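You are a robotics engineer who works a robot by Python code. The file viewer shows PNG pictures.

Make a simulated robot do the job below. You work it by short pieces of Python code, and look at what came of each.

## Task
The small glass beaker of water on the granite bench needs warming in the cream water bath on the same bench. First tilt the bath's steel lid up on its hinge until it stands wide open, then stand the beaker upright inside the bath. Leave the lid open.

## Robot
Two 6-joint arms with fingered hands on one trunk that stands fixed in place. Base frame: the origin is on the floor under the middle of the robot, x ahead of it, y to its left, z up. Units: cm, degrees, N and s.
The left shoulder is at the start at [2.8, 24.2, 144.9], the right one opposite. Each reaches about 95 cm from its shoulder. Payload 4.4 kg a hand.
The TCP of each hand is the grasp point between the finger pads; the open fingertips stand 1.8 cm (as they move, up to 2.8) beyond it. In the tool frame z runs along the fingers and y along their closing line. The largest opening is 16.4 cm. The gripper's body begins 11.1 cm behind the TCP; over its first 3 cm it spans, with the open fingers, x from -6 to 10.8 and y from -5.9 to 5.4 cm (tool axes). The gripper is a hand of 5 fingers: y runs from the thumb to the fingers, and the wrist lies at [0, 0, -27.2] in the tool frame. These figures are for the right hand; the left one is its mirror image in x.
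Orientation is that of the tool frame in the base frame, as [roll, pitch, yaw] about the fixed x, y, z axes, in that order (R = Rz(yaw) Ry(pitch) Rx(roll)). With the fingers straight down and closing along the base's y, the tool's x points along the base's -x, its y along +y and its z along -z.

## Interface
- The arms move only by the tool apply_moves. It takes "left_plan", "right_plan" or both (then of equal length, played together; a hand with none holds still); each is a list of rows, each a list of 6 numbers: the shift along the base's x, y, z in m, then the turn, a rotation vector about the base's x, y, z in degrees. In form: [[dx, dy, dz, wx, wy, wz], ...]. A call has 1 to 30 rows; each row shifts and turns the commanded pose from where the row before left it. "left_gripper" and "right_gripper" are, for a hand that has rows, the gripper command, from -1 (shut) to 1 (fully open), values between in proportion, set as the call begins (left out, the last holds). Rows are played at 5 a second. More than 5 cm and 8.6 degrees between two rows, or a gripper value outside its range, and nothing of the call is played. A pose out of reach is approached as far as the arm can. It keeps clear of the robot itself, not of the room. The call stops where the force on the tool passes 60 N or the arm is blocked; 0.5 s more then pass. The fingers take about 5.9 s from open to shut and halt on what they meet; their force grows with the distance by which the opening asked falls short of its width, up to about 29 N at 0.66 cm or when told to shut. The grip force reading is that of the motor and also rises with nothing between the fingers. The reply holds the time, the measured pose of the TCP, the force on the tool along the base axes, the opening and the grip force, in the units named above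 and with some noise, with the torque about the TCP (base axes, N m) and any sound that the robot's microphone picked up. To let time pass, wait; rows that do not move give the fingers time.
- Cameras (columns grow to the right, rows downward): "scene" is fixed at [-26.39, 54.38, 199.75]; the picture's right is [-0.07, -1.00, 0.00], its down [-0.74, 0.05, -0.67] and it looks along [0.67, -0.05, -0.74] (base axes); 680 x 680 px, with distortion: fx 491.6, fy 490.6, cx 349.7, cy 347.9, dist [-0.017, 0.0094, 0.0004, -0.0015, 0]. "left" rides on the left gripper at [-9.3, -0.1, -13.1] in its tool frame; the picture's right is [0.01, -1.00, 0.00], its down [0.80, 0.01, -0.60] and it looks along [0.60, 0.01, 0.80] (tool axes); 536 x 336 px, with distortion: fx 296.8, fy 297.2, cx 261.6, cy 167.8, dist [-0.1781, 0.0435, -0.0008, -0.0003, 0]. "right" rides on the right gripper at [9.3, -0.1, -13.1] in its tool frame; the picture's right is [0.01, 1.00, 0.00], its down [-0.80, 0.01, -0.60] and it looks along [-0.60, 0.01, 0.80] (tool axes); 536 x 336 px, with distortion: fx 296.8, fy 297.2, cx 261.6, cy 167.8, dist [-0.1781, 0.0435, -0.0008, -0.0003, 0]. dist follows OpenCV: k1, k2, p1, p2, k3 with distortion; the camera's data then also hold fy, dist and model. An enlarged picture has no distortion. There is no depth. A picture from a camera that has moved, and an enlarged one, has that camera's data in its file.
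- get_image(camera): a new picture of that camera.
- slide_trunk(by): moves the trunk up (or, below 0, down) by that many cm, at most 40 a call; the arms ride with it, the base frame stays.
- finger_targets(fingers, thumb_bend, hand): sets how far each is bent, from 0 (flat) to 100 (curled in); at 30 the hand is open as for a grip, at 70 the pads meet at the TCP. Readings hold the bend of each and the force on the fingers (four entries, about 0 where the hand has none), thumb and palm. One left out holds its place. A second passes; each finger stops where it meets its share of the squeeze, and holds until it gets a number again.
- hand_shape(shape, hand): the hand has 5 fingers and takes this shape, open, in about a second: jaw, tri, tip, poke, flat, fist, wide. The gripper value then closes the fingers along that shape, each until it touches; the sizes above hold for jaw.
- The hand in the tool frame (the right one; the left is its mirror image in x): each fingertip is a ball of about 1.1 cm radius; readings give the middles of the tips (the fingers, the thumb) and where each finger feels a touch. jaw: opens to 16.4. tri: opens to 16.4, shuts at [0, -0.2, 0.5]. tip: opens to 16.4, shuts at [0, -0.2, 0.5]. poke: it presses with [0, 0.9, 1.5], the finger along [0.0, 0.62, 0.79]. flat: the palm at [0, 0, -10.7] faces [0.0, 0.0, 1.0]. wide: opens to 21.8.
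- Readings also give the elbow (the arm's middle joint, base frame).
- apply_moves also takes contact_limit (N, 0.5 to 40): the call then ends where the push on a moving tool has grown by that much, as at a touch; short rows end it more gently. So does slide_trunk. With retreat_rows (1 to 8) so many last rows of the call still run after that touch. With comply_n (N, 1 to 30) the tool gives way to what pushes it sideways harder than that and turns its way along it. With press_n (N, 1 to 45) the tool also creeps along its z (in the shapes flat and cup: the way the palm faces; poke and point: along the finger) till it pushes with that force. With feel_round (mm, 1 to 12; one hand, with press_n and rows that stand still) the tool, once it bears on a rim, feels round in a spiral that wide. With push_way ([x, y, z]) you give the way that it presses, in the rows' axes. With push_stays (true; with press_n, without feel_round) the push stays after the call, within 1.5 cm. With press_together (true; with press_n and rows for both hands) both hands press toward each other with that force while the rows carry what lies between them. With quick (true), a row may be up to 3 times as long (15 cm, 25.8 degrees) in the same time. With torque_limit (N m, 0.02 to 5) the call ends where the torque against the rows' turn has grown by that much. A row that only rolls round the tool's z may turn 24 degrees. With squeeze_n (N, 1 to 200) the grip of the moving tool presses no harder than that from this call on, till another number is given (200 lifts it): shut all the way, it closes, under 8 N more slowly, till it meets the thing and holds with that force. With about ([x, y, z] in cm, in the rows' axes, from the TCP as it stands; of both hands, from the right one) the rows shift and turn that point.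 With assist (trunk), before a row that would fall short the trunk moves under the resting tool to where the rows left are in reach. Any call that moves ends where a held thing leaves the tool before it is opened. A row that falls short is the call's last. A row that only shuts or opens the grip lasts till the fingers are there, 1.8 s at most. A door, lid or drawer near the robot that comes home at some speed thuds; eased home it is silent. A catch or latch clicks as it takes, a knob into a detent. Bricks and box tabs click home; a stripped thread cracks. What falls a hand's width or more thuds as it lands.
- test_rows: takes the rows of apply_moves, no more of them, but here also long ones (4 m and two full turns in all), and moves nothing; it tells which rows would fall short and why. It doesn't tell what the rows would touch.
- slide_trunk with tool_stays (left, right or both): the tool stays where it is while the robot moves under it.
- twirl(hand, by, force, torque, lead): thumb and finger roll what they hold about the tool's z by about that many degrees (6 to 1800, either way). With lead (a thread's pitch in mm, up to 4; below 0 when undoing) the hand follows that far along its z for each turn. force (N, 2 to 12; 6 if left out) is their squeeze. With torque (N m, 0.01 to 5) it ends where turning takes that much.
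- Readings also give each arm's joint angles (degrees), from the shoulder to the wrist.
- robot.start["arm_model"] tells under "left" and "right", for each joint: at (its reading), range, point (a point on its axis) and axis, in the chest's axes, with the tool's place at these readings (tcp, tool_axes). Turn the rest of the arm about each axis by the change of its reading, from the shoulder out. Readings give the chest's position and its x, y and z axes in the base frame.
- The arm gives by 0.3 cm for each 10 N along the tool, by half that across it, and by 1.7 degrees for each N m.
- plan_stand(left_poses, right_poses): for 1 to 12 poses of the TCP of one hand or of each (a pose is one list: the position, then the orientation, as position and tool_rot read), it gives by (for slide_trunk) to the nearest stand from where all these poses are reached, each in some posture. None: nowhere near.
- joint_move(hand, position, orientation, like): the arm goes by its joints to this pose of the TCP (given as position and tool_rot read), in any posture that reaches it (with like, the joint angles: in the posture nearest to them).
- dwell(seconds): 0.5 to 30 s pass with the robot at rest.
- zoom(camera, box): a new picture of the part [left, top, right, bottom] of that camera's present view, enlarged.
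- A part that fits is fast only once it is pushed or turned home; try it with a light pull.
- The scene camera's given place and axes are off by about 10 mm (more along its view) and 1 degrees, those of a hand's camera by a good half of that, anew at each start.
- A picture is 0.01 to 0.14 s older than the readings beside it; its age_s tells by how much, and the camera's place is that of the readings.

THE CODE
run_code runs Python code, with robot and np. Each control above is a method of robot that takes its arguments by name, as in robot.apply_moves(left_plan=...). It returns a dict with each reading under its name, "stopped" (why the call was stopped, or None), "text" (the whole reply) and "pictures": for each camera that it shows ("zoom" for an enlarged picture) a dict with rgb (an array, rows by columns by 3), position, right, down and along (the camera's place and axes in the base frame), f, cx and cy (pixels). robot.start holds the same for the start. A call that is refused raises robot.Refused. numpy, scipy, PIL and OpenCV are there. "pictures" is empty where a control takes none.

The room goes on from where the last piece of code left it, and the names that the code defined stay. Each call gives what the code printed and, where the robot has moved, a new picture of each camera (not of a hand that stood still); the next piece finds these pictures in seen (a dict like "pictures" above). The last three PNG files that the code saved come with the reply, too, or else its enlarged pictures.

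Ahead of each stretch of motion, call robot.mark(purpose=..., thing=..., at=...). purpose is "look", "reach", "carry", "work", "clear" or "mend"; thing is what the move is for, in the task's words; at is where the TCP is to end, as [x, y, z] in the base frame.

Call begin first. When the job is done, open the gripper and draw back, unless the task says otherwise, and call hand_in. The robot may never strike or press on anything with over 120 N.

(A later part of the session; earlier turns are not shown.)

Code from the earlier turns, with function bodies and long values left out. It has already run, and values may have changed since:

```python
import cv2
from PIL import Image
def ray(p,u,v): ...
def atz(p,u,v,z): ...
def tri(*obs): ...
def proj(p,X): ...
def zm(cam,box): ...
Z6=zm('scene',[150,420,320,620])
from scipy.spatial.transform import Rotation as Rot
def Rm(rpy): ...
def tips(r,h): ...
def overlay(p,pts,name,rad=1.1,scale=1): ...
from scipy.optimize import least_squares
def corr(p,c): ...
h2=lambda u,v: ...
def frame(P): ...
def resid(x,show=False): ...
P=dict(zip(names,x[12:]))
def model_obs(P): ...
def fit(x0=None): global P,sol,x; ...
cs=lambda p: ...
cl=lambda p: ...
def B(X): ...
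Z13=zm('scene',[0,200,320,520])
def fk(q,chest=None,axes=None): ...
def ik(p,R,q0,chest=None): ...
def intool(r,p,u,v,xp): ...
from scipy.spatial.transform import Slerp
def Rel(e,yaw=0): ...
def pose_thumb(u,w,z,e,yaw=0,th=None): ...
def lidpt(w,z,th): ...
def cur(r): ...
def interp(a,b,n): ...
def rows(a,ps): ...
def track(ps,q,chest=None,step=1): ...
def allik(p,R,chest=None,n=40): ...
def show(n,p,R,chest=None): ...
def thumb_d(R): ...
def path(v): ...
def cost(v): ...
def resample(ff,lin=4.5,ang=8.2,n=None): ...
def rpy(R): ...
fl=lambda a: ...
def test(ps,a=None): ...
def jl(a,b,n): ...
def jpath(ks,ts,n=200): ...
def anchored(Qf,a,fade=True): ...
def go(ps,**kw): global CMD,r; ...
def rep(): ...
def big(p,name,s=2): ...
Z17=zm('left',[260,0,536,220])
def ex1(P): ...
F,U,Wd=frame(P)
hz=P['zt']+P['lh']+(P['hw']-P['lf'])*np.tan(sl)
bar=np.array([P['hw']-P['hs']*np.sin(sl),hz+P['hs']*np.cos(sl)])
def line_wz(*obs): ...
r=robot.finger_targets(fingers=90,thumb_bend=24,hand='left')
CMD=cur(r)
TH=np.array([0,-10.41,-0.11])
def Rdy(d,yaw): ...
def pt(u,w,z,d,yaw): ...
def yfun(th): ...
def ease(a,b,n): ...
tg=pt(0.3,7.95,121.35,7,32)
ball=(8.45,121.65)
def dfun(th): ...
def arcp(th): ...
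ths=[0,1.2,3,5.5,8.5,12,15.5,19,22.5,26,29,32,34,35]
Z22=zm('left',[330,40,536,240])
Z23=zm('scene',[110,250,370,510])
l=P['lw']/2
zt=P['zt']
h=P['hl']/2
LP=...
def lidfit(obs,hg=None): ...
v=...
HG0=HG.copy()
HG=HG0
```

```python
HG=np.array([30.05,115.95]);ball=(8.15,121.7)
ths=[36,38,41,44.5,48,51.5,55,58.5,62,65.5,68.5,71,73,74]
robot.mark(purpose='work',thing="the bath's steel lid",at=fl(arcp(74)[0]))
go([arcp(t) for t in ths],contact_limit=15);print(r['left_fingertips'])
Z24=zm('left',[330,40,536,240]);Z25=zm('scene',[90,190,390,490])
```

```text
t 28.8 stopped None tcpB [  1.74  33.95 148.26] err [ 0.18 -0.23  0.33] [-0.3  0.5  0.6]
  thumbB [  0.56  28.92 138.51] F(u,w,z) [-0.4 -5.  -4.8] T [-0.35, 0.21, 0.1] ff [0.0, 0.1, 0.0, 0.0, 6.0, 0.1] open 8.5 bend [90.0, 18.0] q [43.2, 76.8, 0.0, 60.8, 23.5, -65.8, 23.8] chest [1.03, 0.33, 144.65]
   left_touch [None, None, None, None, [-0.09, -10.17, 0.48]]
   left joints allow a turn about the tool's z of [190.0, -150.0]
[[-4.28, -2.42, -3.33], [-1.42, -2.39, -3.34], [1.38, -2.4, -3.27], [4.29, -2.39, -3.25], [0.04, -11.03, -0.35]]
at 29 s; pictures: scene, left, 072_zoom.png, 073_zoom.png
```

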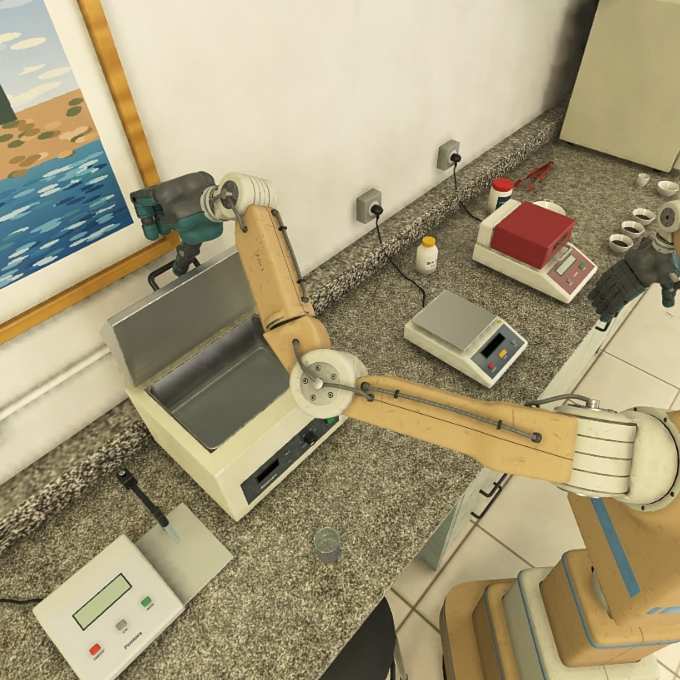

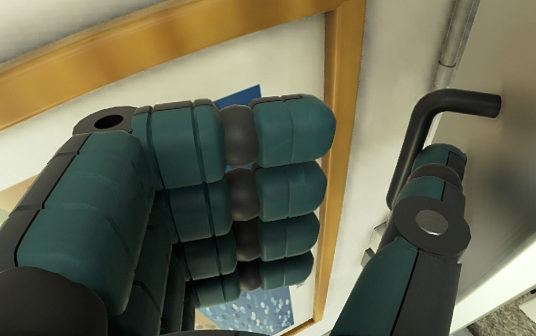

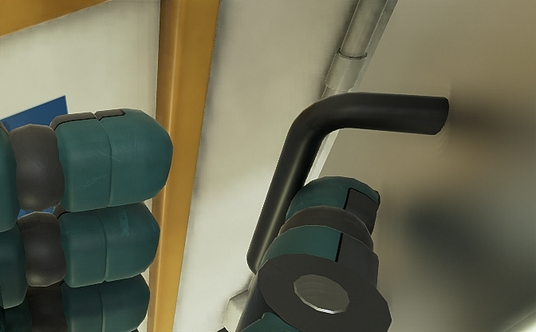

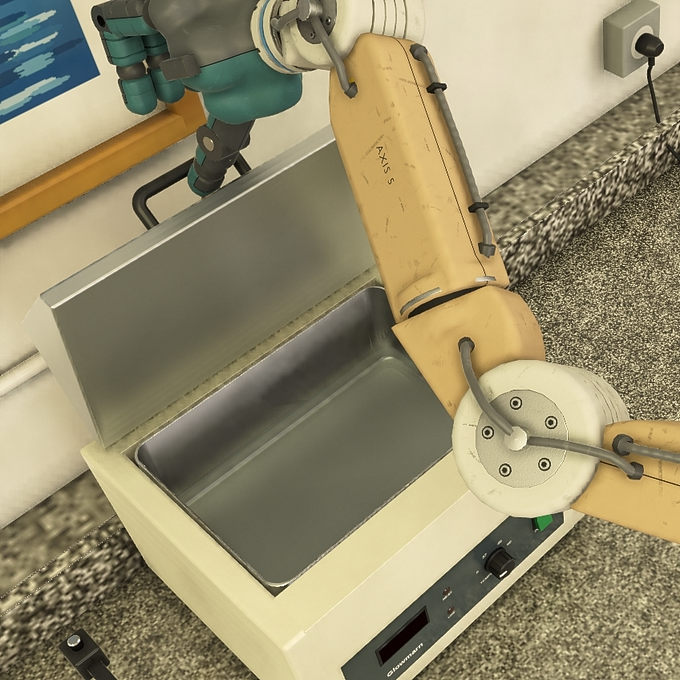

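```python
v=lidfit([('flt',cs(Z25),(39,294)),('flb',cs(Z25),(49,308)),('rl',cs(Z25),(23,322)),('hfr',cl(Z24),(442,115)),('hcr',cl(Z24),(308,112)),('hcl',cl(Z24),(252,270))])
Z26=zm('left',[290,0,410,75]);big(Z26,'a.png')
Z27=zm('left',[0,0,536,336]);big(Z27,'b.png')
Image.fromarray(cv2.resize(Z13['rgb'][0:170,250:420],None,fx=4,fy=4,interpolation=cv2.INTER_CUBIC)).save('c.png')
```

```text
[ 70.8   30.6  115.74] [0.33 0.29 0.38 0.23 0.49 0.21]
at 29 s; pictures: a.png, b.png, c.png
```

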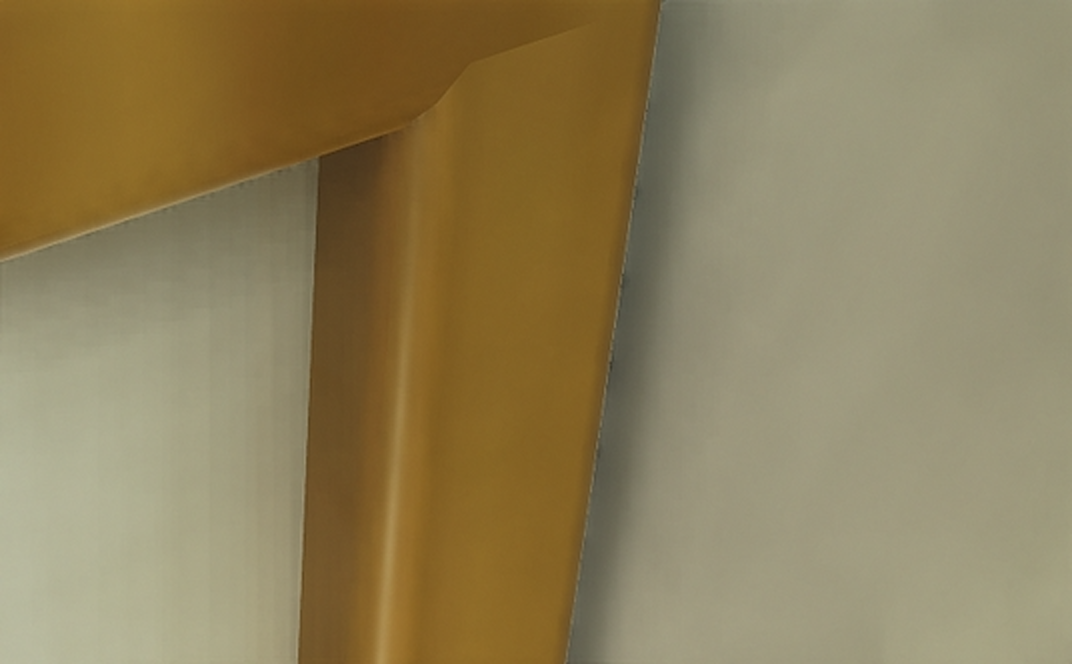

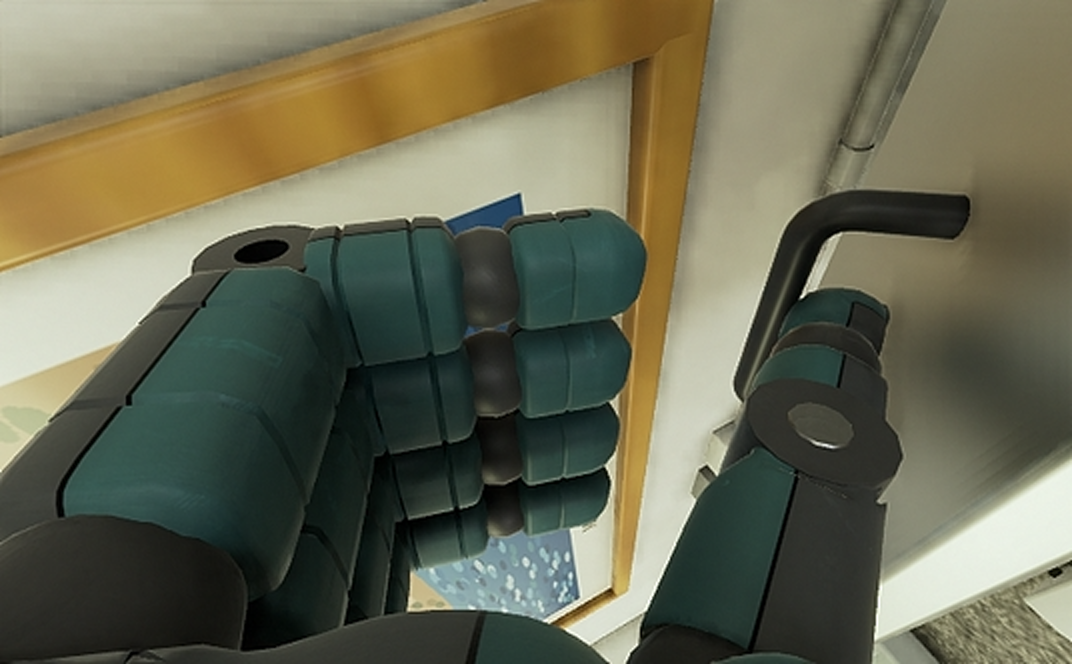

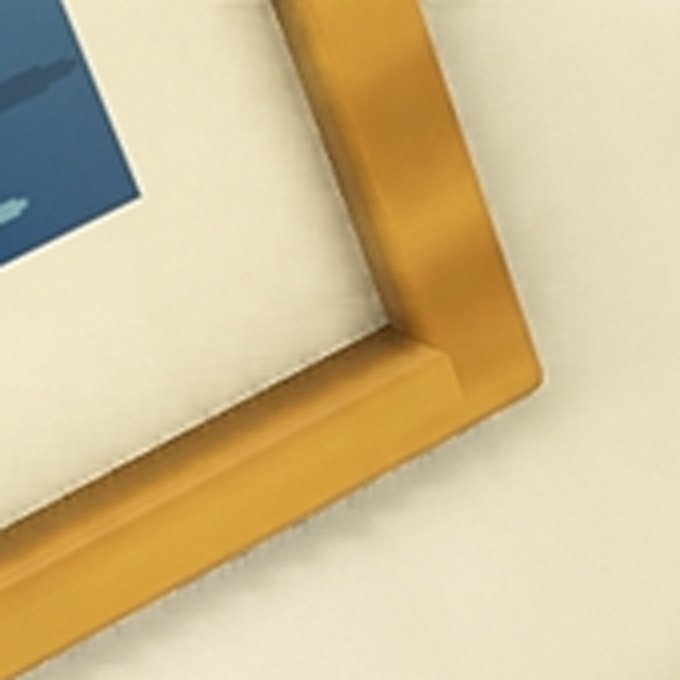

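```python
q4=lambda u,v:(250+(u+.5)/4-.5,(v+.5)/4-.5)
X,e=tri((cs(Z13),*q4(141,196)),(cl(Z27),*h2(521,193)));print('pic corner',B(X),e)
X,e=tri((cs(Z13),*q4(445,352)),(cl(Z26),*h2(470,64)));print('mitre',B(X),e)
X,e=tri((cs(Z13),*q4(465,400)),(cl(Z26),*h2(600,22)));print('mitre low',B(X),e)
print('bottom edge',line_wz((cs(Z13),*q4(300,517)),(cl(Z17),*h2(380,20))))
for th in (90,95,98,100,102,105,110): print(th,lidpt(*bar,th).round(2),lidpt(P['rw'],zt+P['rh'],th).round(2))
print('tank rim')
for p,uv in [(Z25,(135,458)),(Z25,(273,587)),(Z25,(378,287)),(Z25,(200,530)),(Z25,(380,513)),(Z25,(250,365)),(Z23,(500,252)),(Z23,(400,424))]: print(B(atz(cs(p),*uv,zt)))
for z in (100,103,105,107,109,111): print(z,B(atz(cs(Z25),386,358,z)),B(atz(cs(Z25),290,424,z)),B(atz(cs(Z25),390,347,z)),B(atz(cs(Z25),280,416,z)),B(atz(cs(Z23),460,284,z)),B(atz(cs(Z23),455,298,z)))
Z28=zm('scene',[190,310,310,430]);Z29=zm('scene',[130,350,240,460])
```

```text
pic corner [  0.77  42.34 143.69] [0.03, 0.03]
mitre [  6.1   40.75 136.97] [0.07, 0.07]
mitre low [  6.12  40.67 135.51] [0.12, 0.12]
bottom edge [ 41.74 133.88]
90 [ 37.53 137.7 ] [ 38.01 129.06]
95 [ 39.39 136.97] [ 39.12 128.32]
98 [ 40.48 136.45] [ 39.76 127.83]
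100 [ 41.19 136.07] [ 40.17 127.48]
102 [ 41.89 135.67] [ 40.56 127.12]
105 [ 42.9  135.03] [ 41.13 126.56]
110 [ 44.52 133.83] [ 42.02 125.55]
tank rim
[-15.83  27.23 115.21]
[-15.71   5.52 115.21]
[ 15.34  27.41 115.21]
[-16.49  15.44 115.21]
[ -4.32   4.34 115.21]
[ -1.09  28.68 115.21]
[ 15.58  11.66 115.21]
[ -2.88   4.29 115.21]
100 [ 16.44  30.91 100.  ] [  2.15  31.53 100.  ] [ 17.99  31.94 100.  ] [  2.12  33.4  100.  ] [ 18.43  22.6  100.  ] [ 16.77  21.59 100.  ]
103 [ 14.95  28.5  103.  ] [  1.09  29.1  103.  ] [ 16.45  29.49 103.  ] [  1.06  30.91 103.  ] [ 16.88  20.43 103.  ] [ 15.27  19.45 103.  ]
105 [ 13.96  26.88 105.  ] [  0.38  27.47 105.  ] [ 15.43  27.86 105.  ] [  0.35  29.25 105.  ] [ 15.85  18.98 105.  ] [ 14.28  18.02 105.  ]
107 [ 12.96  25.27 107.  ] [ -0.33  25.85 107.  ] [ 14.4   26.22 107.  ] [ -0.36  27.58 107.  ] [ 14.81  17.53 107.  ] [ 13.28  16.59 107.  ]
109 [ 11.97  23.66 109.  ] [ -1.04  24.22 109.  ] [ 13.38  24.59 109.  ] [ -1.07  25.92 109.  ] [ 13.78  16.09 109.  ] [ 12.28  15.17 109.  ]
111 [ 10.98  22.05 111.  ] [ -1.75  22.6  111.  ] [ 12.36  22.96 111.  ] [ -1.77  24.26 111.  ] [ 12.75  14.64 111.  ] [ 11.28  13.74 111.  ]
at 29 s; pictures: 077_zoom.png, 078_zoom.png
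```

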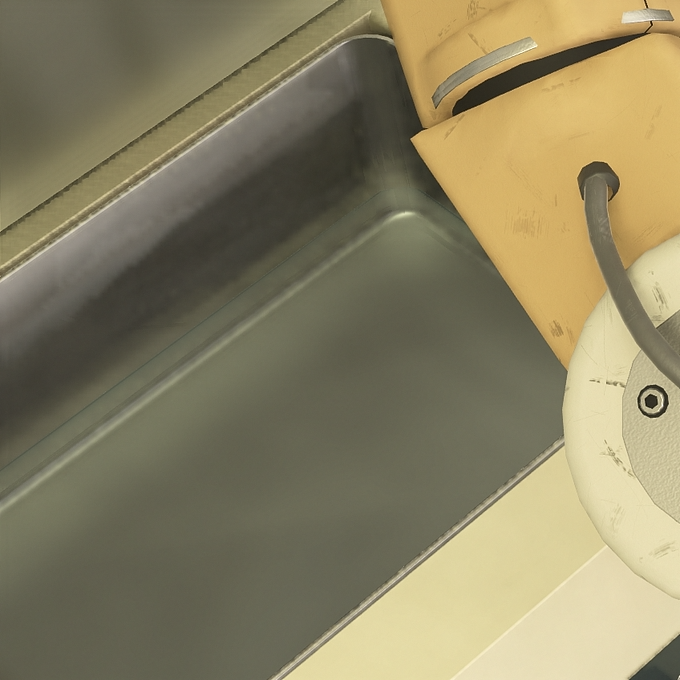

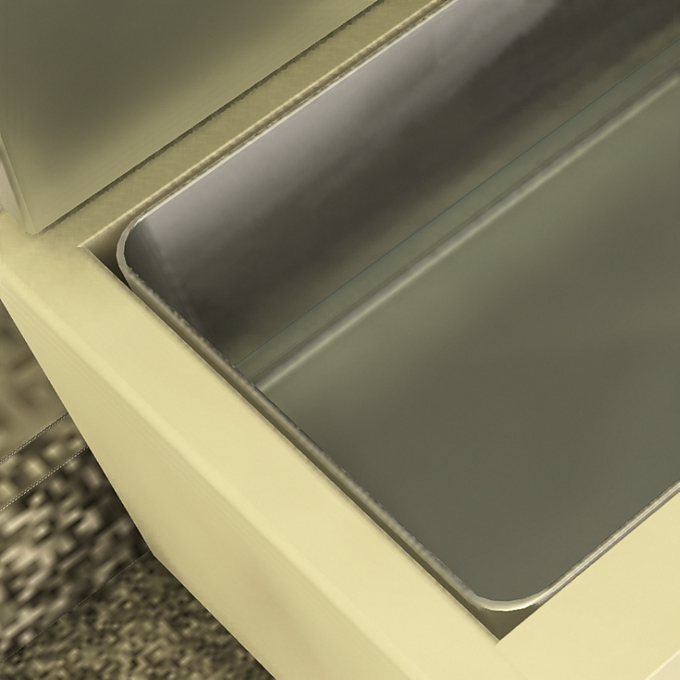

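```python
print('nominal ball',B(CMD[0]+CMD[1]@TH))
tg=pt(0.3,28.2,138.8,55,13)
robot.mark(purpose='reach',thing="the bath's steel lid",at=fl(pt(0.3,20.4,139.1,55,8)[0]))
go(ease(CMD,tg,3));print(r['left_fingertips'])
Z30=zm('left',[330,40,536,240]);Z31=zm('scene',[90,240,230,380])
```

```text
nominal ball [  0.3   29.54 138.59]
t 30.0 stopped None tcpB [  1.74  32.63 148.15] err [ 0.2  -0.17 -0.  ] [-0.5  0.3 -0. ]
  thumbB [  0.57  28.8  139.29] F(u,w,z) [-0.  -4.  -0.1] T [-0.22, 0.25, 0.05] ff [0.1, 0.1, 0.0, 0.0, 3.3, 0.0] open 7.69 bend [90.0, 21.0] q [39.1, 79.1, 0.0, 65.6, 25.8, -67.0, 27.0] chest [1.05, 0.33, 144.66]
   left_touch [None, None, None, None, [-0.21, -9.37, 1.5]]
   left joints allow a turn about the tool's z of [190.0, -140.0]
[[-4.28, -2.42, -3.33], [-1.42, -2.39, -3.34], [1.38, -2.4, -3.27], [4.29, -2.39, -3.25], [0.01, -9.72, 0.31]]
at 30 s; pictures: scene, left, 080_zoom.png, 081_zoom.png
```

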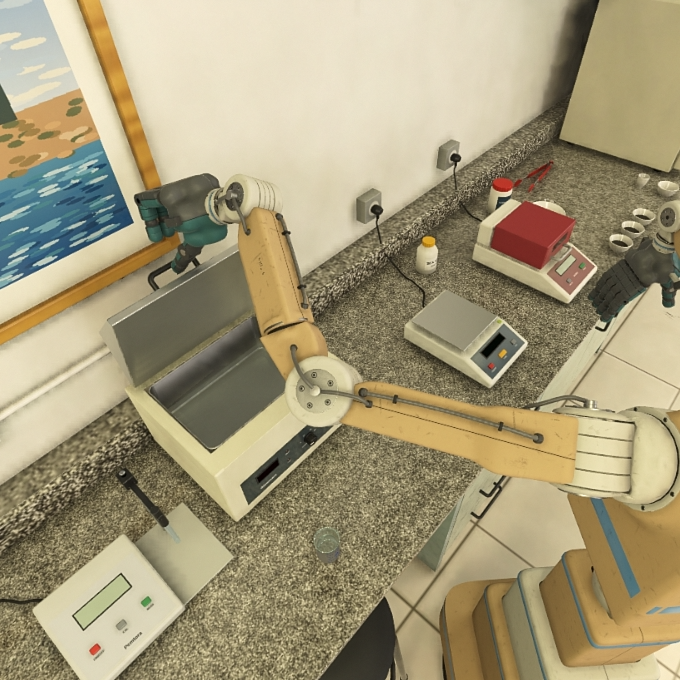

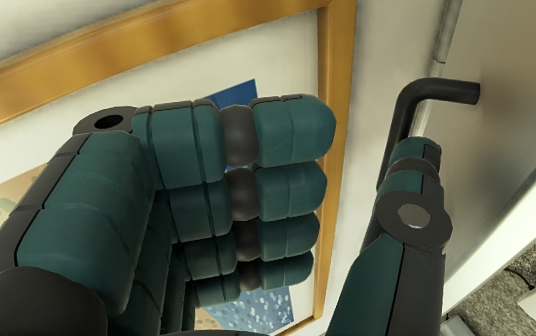

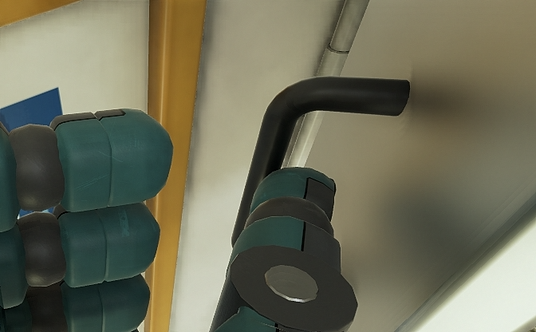

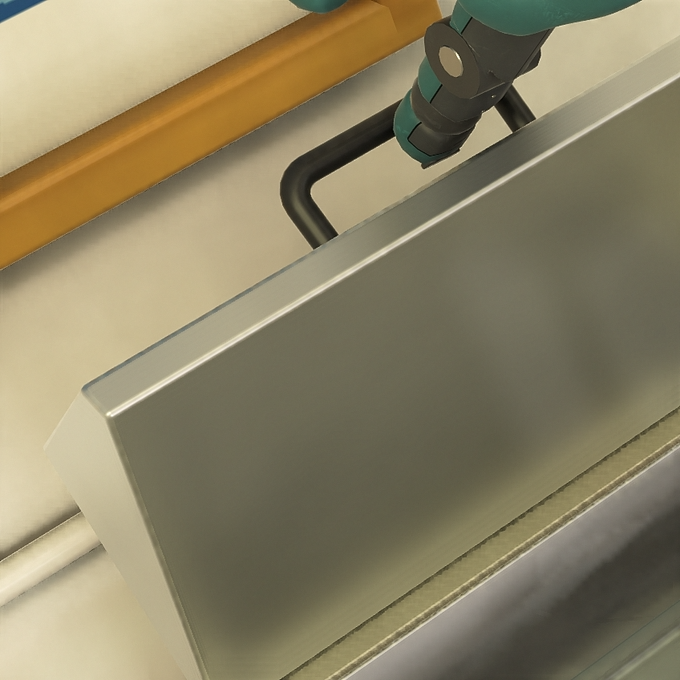

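```python
def atu(p,uv,u):
    o,d=ray(p,*uv);t=(u-(o-F(0,0,0))@U)/(d@U);return B(o+t*d)
Z32=zm('scene',[90,190,390,490])
a=cv2.cvtColor(Z25['rgb'],cv2.COLOR_RGB2GRAY)[170:420,0:175].astype(np.float32);b=cv2.cvtColor(Z32['rgb'],cv2.COLOR_RGB2GRAY)[170:420,0:175].astype(np.float32)
print(cv2.findTransformECC(a,b,np.eye(2,3,dtype=np.float32),cv2.MOTION_TRANSLATION))
print(atu(cs(Z31),(107,417),-l),atu(cs(Z31),(81,389),-l),atu(cs(Z31),(44,449),-l))
print('bar',line_wz((cs(Z31),350,146),(cl(Z30),262,165)))
Image.fromarray(cv2.resize(np.hstack([Z25['rgb'][100:420,0:280],Z32['rgb'][100:420,0:280]]),None,fx=2,fy=2,interpolation=cv2.INTER_CUBIC)).save('a.png')
```

```text
(0.9898503803887327, array([[ 1.        ,  0.        , -0.35244897],
       [ 0.        ,  1.        , -0.33586755]], dtype=float32))
[-17.25  22.04 140.43] [-17.25  23.5  140.9 ] [-17.25  34.45 130.33]
bar [ 31.45 138.26]
at 30 s; pictures: a.png
```

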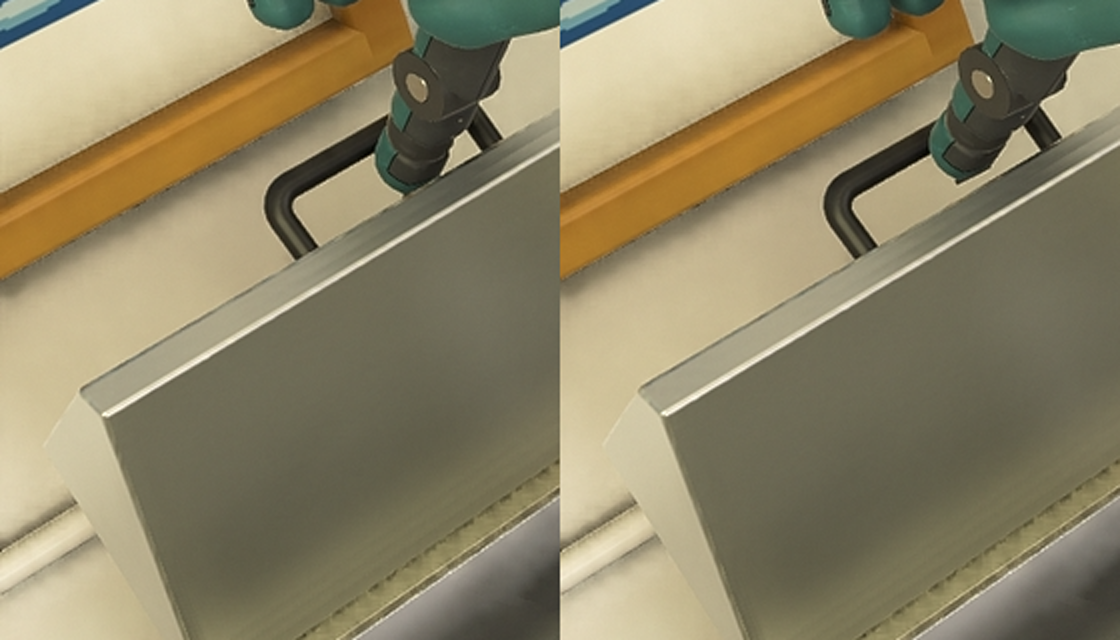

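```python
wp=[(27.4,140.0,55),(26.0,141.9,54),(24.1,143.3,53),(21.9,143.5,51),(20.0,142.4,49),(19.1,140.5,47),(19.4,138.9,46),(20.0,138.2,45)]
ps=[pt(0.3,w,z,d,12) for w,z,d in wp]
pb=(6.0,114.1)
def pushp(th): return pt(0.3,*lidpt(*pb,th),45,np.interp(th,[70,96],[12,8]))
print(test(ps+[pushp(t) for t in (75,80,85,90,95,100,104)],CMD))
track(ps+[pushp(t) for t in (75,85,95,104)],r['left_joint angles'],step=2)
robot.mark(purpose='reach',thing="the bath's steel lid",at=fl(ps[-1][0]))
go(ps);print(r['left_fingertips'])
Z33=zm('scene',[90,190,390,490])
```

```text
left hand would fall short: row 5, 6, 7 (row 5: the arm can't take that pose from this posture; short by 1.5 cm and 1.0 degrees; another posture of the arm reaches the last pose; with assist the robot looks for a place from which the rows are in reach)
0 tcp [  1.  32. 149.] q [ 40.  79.   0.  65.  27. -66.  26.] 0.0 elbow [ 16.  57. 144.] wristB [  6.   7. 160.]
2 tcp [  1.  28. 153.] q [ 32.  88.   0.  75.  33. -69.  34.] 0.0 elbow [ 12.  58. 147.] wristB [  6.   3. 163.]
4 tcp [  1.  23. 152.] q [  3. 111.   0.  88.  44. -58.  65.] 0.98 elbow [  5.  57. 157.] wristB [  7.  -1. 160.]
6 tcp [  1.  22. 149.] q [ -4. 111.   0.  92.  35. -59.  77.] 2.02 elbow [  5.  57. 157.] wristB [  8.  -2. 156.]
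8 tcp [  1.  25. 149.] q [ -6. 111.   0.  89.  34. -53.  78.] 0.73 elbow [  5.  57. 157.] wristB [  7.  -1. 155.]
10 tcp [  1.  33. 150.] q [ 29.  83.   0.  68.  27. -53.  38.] 0.0 elbow [ 13.  58. 144.] wristB [  4.   7. 157.]
11 tcp [  1.  37. 150.] q [ 42.  76.   0.  55.  23. -48.  27.] 0.0 elbow [ 18.  56. 143.] wristB [  4.  11. 156.]
t 31.8 stopped None tcpB [  2.3   25.25 152.67] err [2.44 1.15 4.48] [-3.9  3.7  0.5]
  thumbB [  1.28  23.26 144.51] F(u,w,z) [ 0.2  0.5 -0.2] T [-0.02, -0.03, 0.01] ff [0.0, 0.0, 0.1, 0.0, 0.0, 0.1] open 6.95 bend [90.0, 30.0] q [5.4, 110.2, 0.0, 86.5, 45.7, -58.8, 61.0] chest [1.02, 0.55, 144.67]
   left hand out of reach, approached as far as the arm can row 5 (row 5: the arm can't take that pose from this posture; short by 1.2 cm and 1.0 degrees)
   left joints allow a turn about the tool's z of [230.0, -110.0]
[[-4.28, -2.42, -3.33], [-1.42, -2.39, -3.34], [1.38, -2.4, -3.27], [4.29, -2.39, -3.25], [-0.02, -8.41, 0.94]]
at 32 s; pictures: scene, left, 086_zoom.png
```

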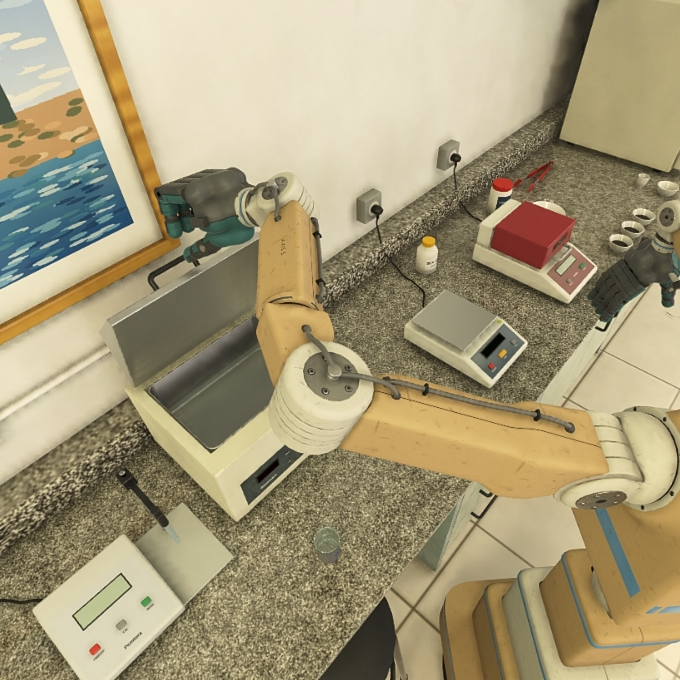

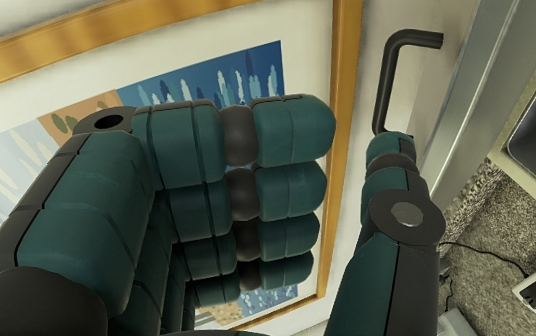

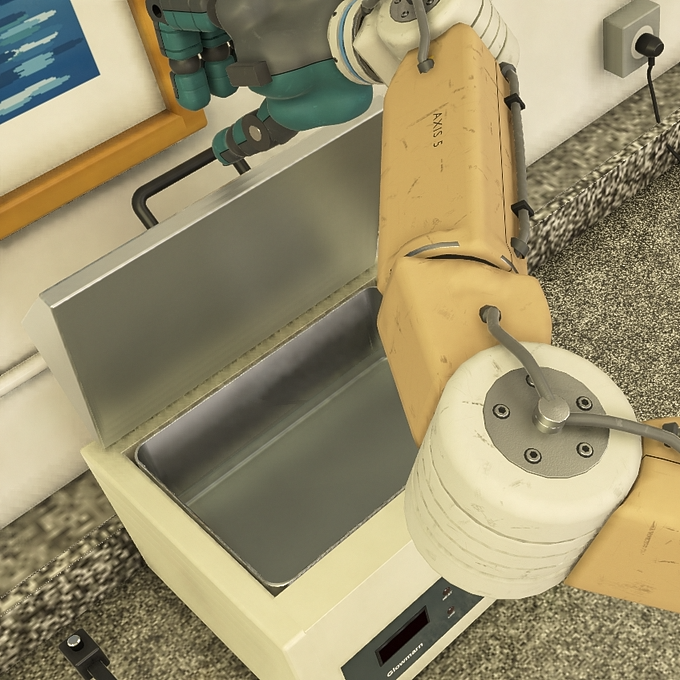

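```python
CMD=cur(r);TH=np.array(r['left_fingertips'][4])
wp=[(2.4,21.3,143.7,52,15),(3.6,19.6,142.3,52,18),(4.6,19.0,140.4,51,21),(5,19.4,138.9,50,22),(5,20.0,138.2,50,22)]
ps=[pt(*a) for a in wp]
def pushp(th): return pt(5,*lidpt(*pb,th),np.interp(th,[70,96],[50,46]),np.interp(th,[70,96],[22,12]))
print(test(ps+[pushp(t) for t in (75,80,85,90,95,100,104)],CMD))
track(ps+[pushp(t) for t in (75,85,95,104)],[15,95,0,86,35,-70,50])
```

```text
every row is in reach
0 tcp [  4.  24. 152.] q [ 22.  94.   0.  89.  33. -75.  48.] 0.0 elbow [  9.  59. 149.] wristB [ 10.  -1. 161.]
1 tcp [  5.  22. 150.] q [ 23.  90.   0.  93.  27. -81.  48.] 0.0 elbow [ 10.  59. 147.] wristB [ 12.  -3. 159.]
2 tcp [  6.  21. 148.] q [ 25.  83.   0.  96.  18. -86.  46.] 0.0 elbow [ 12.  58. 143.] wristB [ 15.  -3. 156.]
3 tcp [  7.  21. 147.] q [ 25.  80.   0.  96.  13. -87.  46.] 0.0 elbow [ 12.  58. 141.] wristB [ 16.  -3. 154.]
4 tcp [  7.  22. 146.] q [ 25.  79.   0.  95.  12. -86.  46.] 0.0 elbow [ 13.  58. 141.] wristB [ 16.  -3. 154.]
5 tcp [  7.  24. 147.] q [ 26.  78.   0.  91.  13. -81.  45.] 0.0 elbow [ 13.  58. 141.] wristB [ 15.  -1. 154.]
6 tcp [  6.  28. 148.] q [ 30.  77.   0.  83.  14. -73.  42.] 0.0 elbow [ 15.  57. 141.] wristB [ 13.   2. 155.]
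7 tcp [  6.  32. 148.] q [ 35.  75.   0.  73.  14. -63.  38.] 0.0 elbow [ 17.  57. 141.] wristB [ 11.   6. 155.]
8 tcp [  6.  35. 148.] q [ 43.  70.   0.  61.  11. -57.  32.] 0.0 elbow [ 20.  55. 141.] wristB [ 11.  10. 155.]
at 32 s; pictures: scene
```

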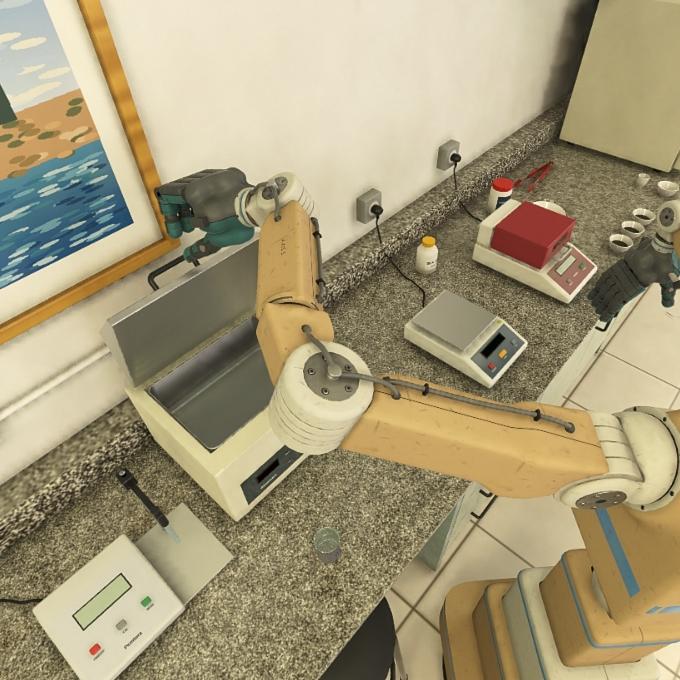

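```python
robot.mark(purpose='reach',thing="the bath's steel lid",at=fl(ps[-1][0]))
go(interp(CMD,ps[0],2)+ps[1:]);print(r['left_fingertips'])
Z33=zm('scene',[90,190,390,490])
```

```text
t 34.1 stopped None tcpB [  6.23  21.31 146.32] err [-1.02 -0.07  0.14] [ 0.3 -0.2 -0.2]
  thumbB [  4.32  19.28 138.33] F(u,w,z) [-0.   0.8  0.1] T [0.01, -0.01, 0.0] ff [0.0, 0.0, 0.1, 0.1, 0.0, 0.1] open 6.95 bend [90.0, 30.0] q [19.1, 85.5, 0.0, 99.3, 17.6, -85.4, 52.3] chest [0.95, 0.45, 144.7]
   left joints allow a turn about the tool's z of [220.0, -120.0]
[[-4.28, -2.42, -3.33], [-1.42, -2.39, -3.34], [1.38, -2.4, -3.27], [4.29, -2.39, -3.25], [-0.02, -8.41, 0.94]]
at 34 s; pictures: scene, left, 091_zoom.png
```

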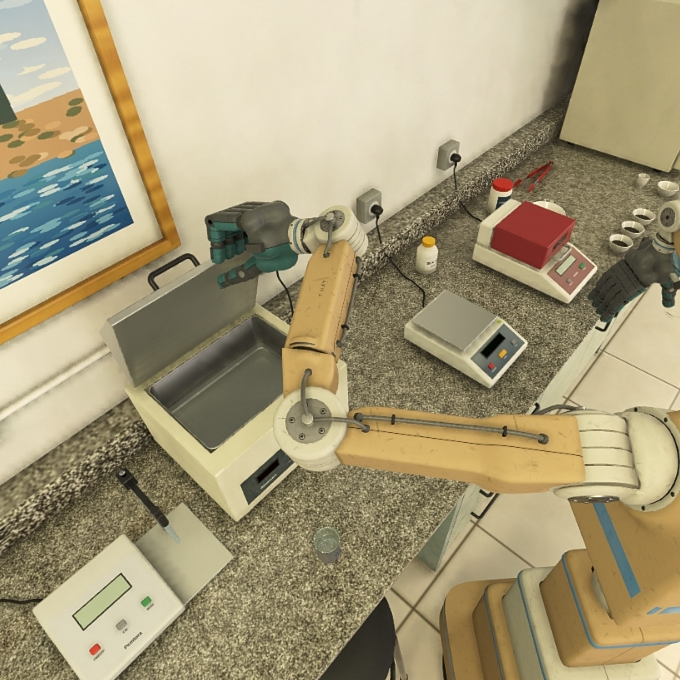

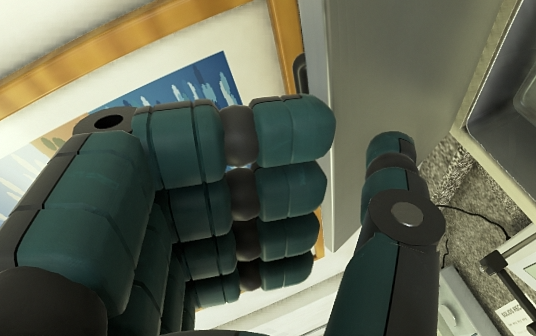

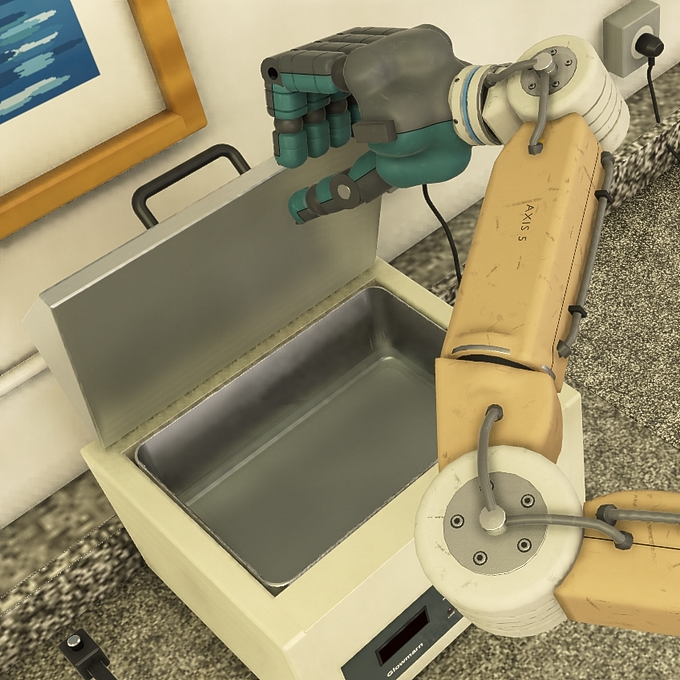

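```python
CMD=(cur(r)[0]+[.15,.1,0],CMD[1])
def pushp(th): return pt(4.4,*lidpt(*pb,th),np.interp(th,[70,96],[50,50]),np.interp(th,[70,96],[22,14]))
ths=[71,73.5,76,79,82,85,87.5,89,90,90.8,91.6,92.3,93,93.6,94.2,94.8,95.3]
ps=[pushp(t) for t in ths]
t=test(ps,CMD);print(t)
if 'every' in t:
    robot.mark(purpose='work',thing="the bath's steel lid",at=fl(ps[-1][0]))
    go(ps,contact_limit=11);print(r['left_fingertips'])
    Z34=zm('scene',[80,190,380,490]);Z35=zm('scene',[120,220,220,320])
```

```text
every row is in reach
t 39.4 stopped stopped in row 14 (left hand): the force on the tool changed by as much as was asked; the commanded pose now lies on the row's line, as far along as the tool got tcpB [  5.74  30.4  148.08] err [0. 0. 0.] [0. 0. 0.]
  thumbB [  4.35  28.04 139.93] F(u,w,z) [ 0.7 -6.6 -0.4] T [-0.29, 0.4, 0.16] ff [0.1, 0.0, 0.0, 0.1, 6.9, 0.0] open 7.07 bend [90.0, 20.0] q [35.6, 76.4, 0.0, 75.5, 17.3, -71.1, 35.0] chest [0.95, 0.45, 144.64]
   left_touch [None, None, None, None, [-0.16, -8.2, 1.94]]
   left joints allow a turn about the tool's z of [200.0, -130.0]
   stopped in row 14 (left hand) the force on the tool changed by as much as was asked; the commanded pose now lies on the row's line, as far along as the tool got
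[[-4.28, -2.42, -3.33], [-1.42, -2.39, -3.34], [1.38, -2.4, -3.27], [4.29, -2.39, -3.25], [0.03, -8.56, 0.78]]
at 39 s; pictures: scene, left, 095_zoom.png, 096_zoom.png
```

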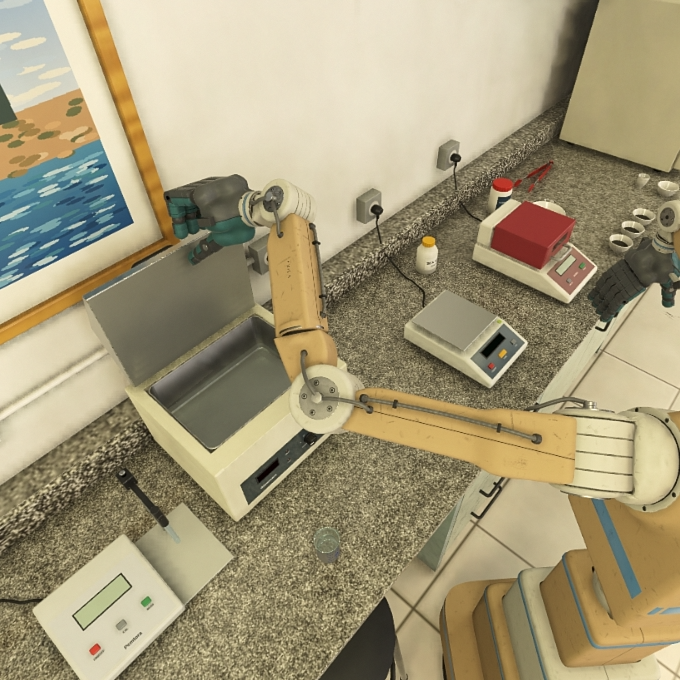

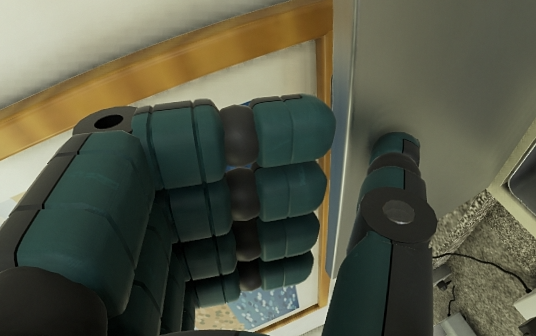

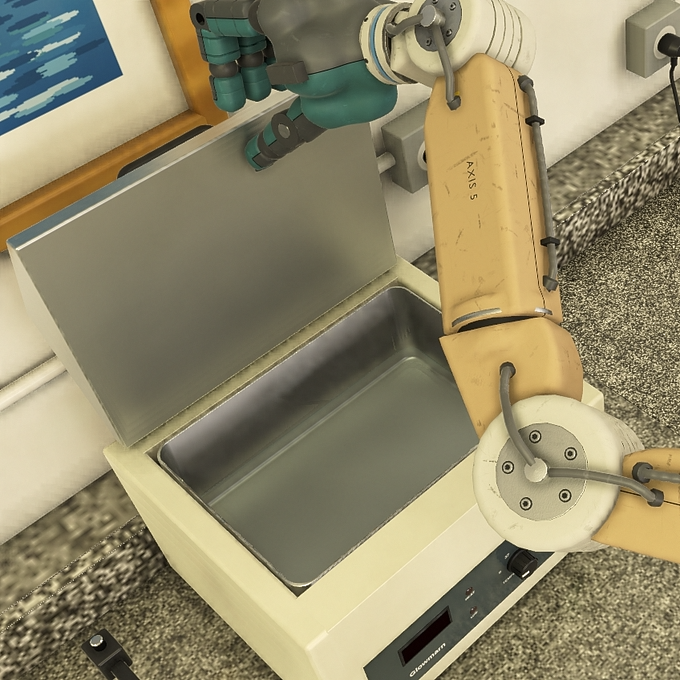

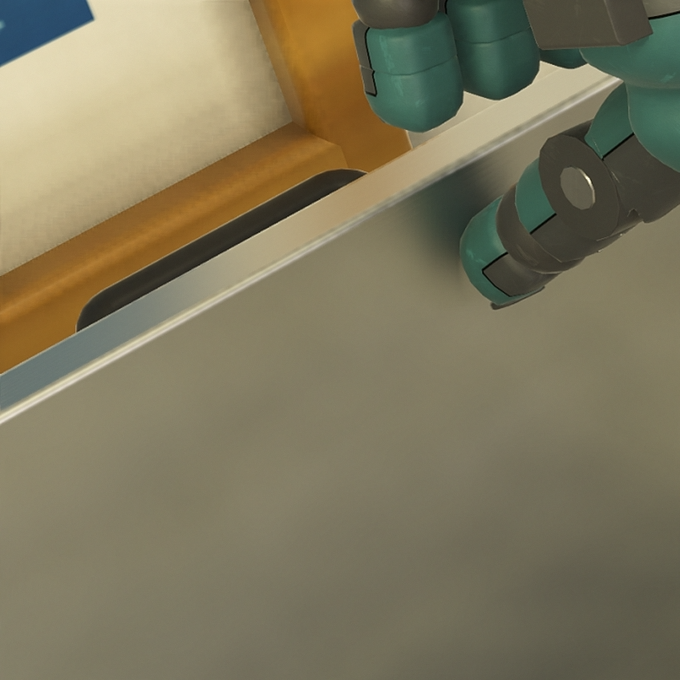

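```python
Z36=zm('scene',[65,280,185,400])
print(atu(cs(Z34),(15,250),-l),atu(cs(Z34),(6,240),-l),atu(cs(Z34),(128,448),-l),atu(cs(Z34),(394,268),l))
Z37=zm('scene',[150,420,320,620])
a=cv2.cvtColor(Z6['rgb'],cv2.COLOR_RGB2GRAY)[200:300,300:480].astype(np.float32);b=cv2.cvtColor(Z37['rgb'],cv2.COLOR_RGB2GRAY)[200:300,300:480].astype(np.float32)
print(cv2.findTransformECC(a,b,np.eye(2,3,dtype=np.float32),cv2.MOTION_TRANSLATION))
Z38=zm('scene',[295,512,362,579])
```

```text
[-17.25  30.1  141.7 ] [-17.25  31.18 142.13] [-17.25  29.66 116.13] [ 17.25  30.91 114.6 ]
(0.9985904466583997, array([[ 1.        ,  0.        , -0.00114373],
       [ 0.        ,  1.        ,  0.05405499]], dtype=float32))
at 39 s; pictures: 098_zoom.png, 099_zoom.png, 100_zoom.png
```

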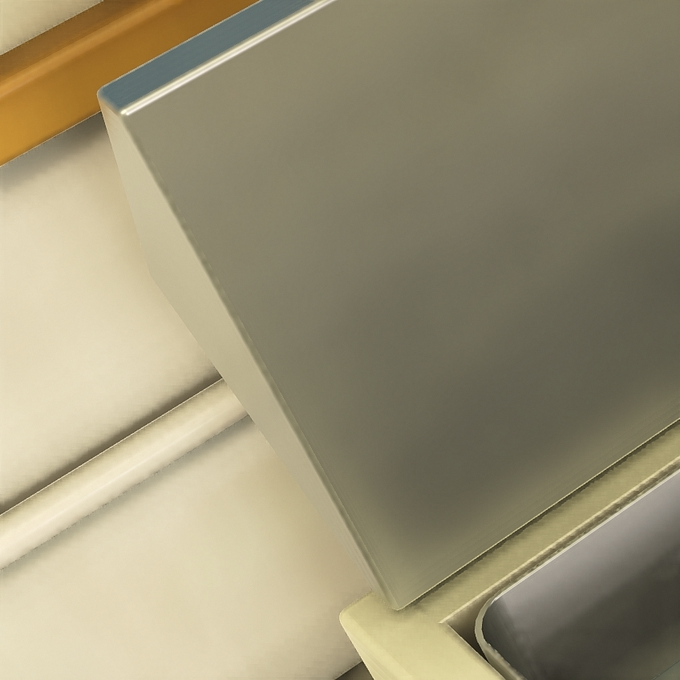

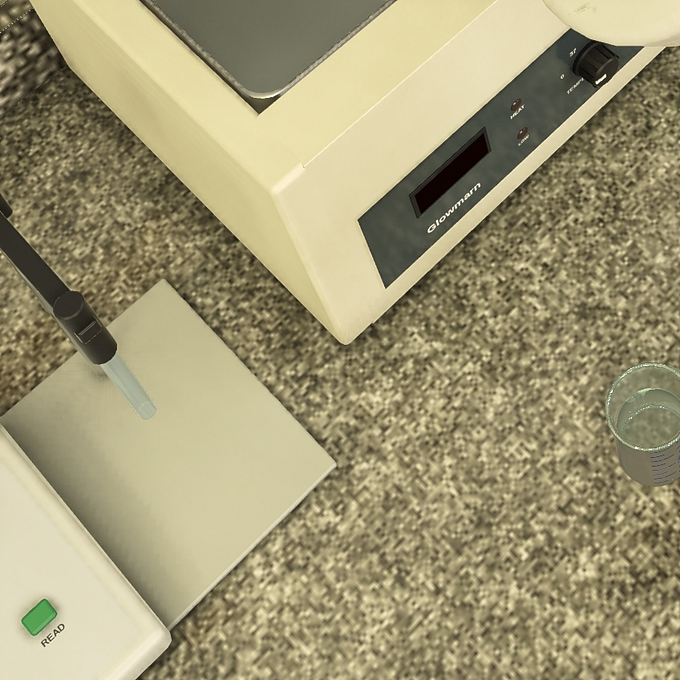

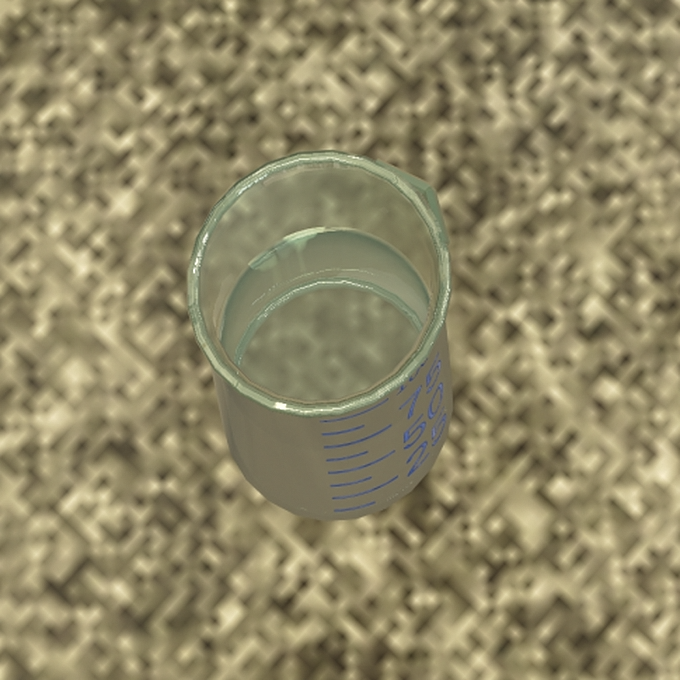

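```python
BK=np.array([12.83,60.17,92.2]);print(B(BK))
def Rg(yaw,tilt):
    return Rot.from_euler('z',yaw,degrees=True).as_matrix()@Rot.from_rotvec(Wd*np.radians(tilt)).as_matrix()@Rel(90,0)
CH=np.array(r['chest position'])
for tilt in (8,12,16,20):
    for yaw in (0,20,40):
        q,e=ik(BK+[0,0,6],Rg(yaw,tilt),[-30,60,0,105,70,-70,50]);print('pick',tilt,yaw,q.round(),round(e,2),B(fk(q)[2][5]).round(),fk(q)[2][3].round())
for tilt in (12,16):
    for yaw in (0,-30,-60,-90):
        q,e=ik(F(4,13.5,109.6),Rg(yaw,tilt),[30,62,0,48,53,-96,0]);print('place',tilt,yaw,q.round(),round(e,2),B(fk(q)[2][5]).round(),fk(q)[2][3].round())
```

```text
[ -9.62 -19.45  92.2 ]
pick 8 0 [-65. 111.   0. 112.  77. -31.  68.] 0.87 [ -5. -19. 124.] [  3.  58. 155.]
pick 8 20 [-64. 111.   0. 110.  87. -32.  79.] 0.59 [ -6. -18. 125.] [  3.  58. 155.]
pick 8 40 [-64. 111.   0. 108.  96. -32.  90.] 0.42 [ -7. -17. 125.] [  3.  58. 155.]
pick 12 0 [-63. 111.   0. 114.  73. -36.  73.] 0.06 [ -4. -19. 125.] [  3.  58. 155.]
pick 12 20 [-55. 101.   0. 111.  80. -47.  80.] 0.0 [ -4. -18. 125.] [ -1.  59. 152.]
pick 12 40 [-52.  99.   0. 108.  87. -51.  91.] 0.0 [ -5. -16. 125.] [ -2.  59. 150.]
pick 16 0 [-50.  94.   0. 116.  66. -59.  69.] 0.0 [ -2. -19. 124.] [ -4.  59. 148.]
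pick 16 20 [-45.  91.   0. 111.  74. -64.  79.] 0.0 [ -3. -17. 124.] [ -4.  59. 147.]
pick 16 40 [-43.  90.   0. 107.  81. -66.  91.] 0.0 [ -4. -15. 124.] [ -4.  59. 146.]
pick 20 0 [-43.  85.   0. 117.  60. -72.  67.] 0.0 [ -0. -19. 124.] [ -6.  59. 144.]
pick 20 20 [-38.  83.   0. 111.  69. -77.  78.] 0.0 [ -1. -16. 124.] [ -6.  59. 142.]
pick 20 40 [-36.  83.   0. 105.  77. -78.  90.] 0.0 [ -2. -13. 124.] [ -5.  59. 142.]
place 12 0 [  39.   59.    0.   42.   35. -100.   14.] 0.0 [ 10.  14. 136.] [ 22.  52. 134.]
place 12 -30 [ 29.  62.   0.  56.  42. -98.  -9.] 0.0 [  9.  11. 136.] [ 18.  54. 133.]
place 12 -60 [ 22.  66.   0.  63.  50. -92. -34.] 0.0 [  7.   9. 136.] [ 14.  56. 133.]
place 12 -90 [ 17.  69.   0.  65.  60. -85. -64.] 0.0 [  4.   8. 136.] [ 12.  57. 134.]
place 16 0 [  40.   57.    0.   41.   29. -102.   14.] 0.0 [ 12.  14. 136.] [ 23.  51. 134.]
place 16 -30 [ 28.  61.   0.  59.  38. -98.  -7.] 0.0 [ 10.  10. 136.] [ 18.  54. 132.]
place 16 -60 [ 19.  66.   0.  68.  48. -90. -31.] 0.0 [  8.   7. 136.] [ 13.  56. 132.]
place 16 -90 [ 12.  71.   0.  71.  61. -81. -60.] 0.0 [  4.   6. 136.] [ 10.  57. 134.]
at 39 s; pictures: none, as the robot has not moved
```

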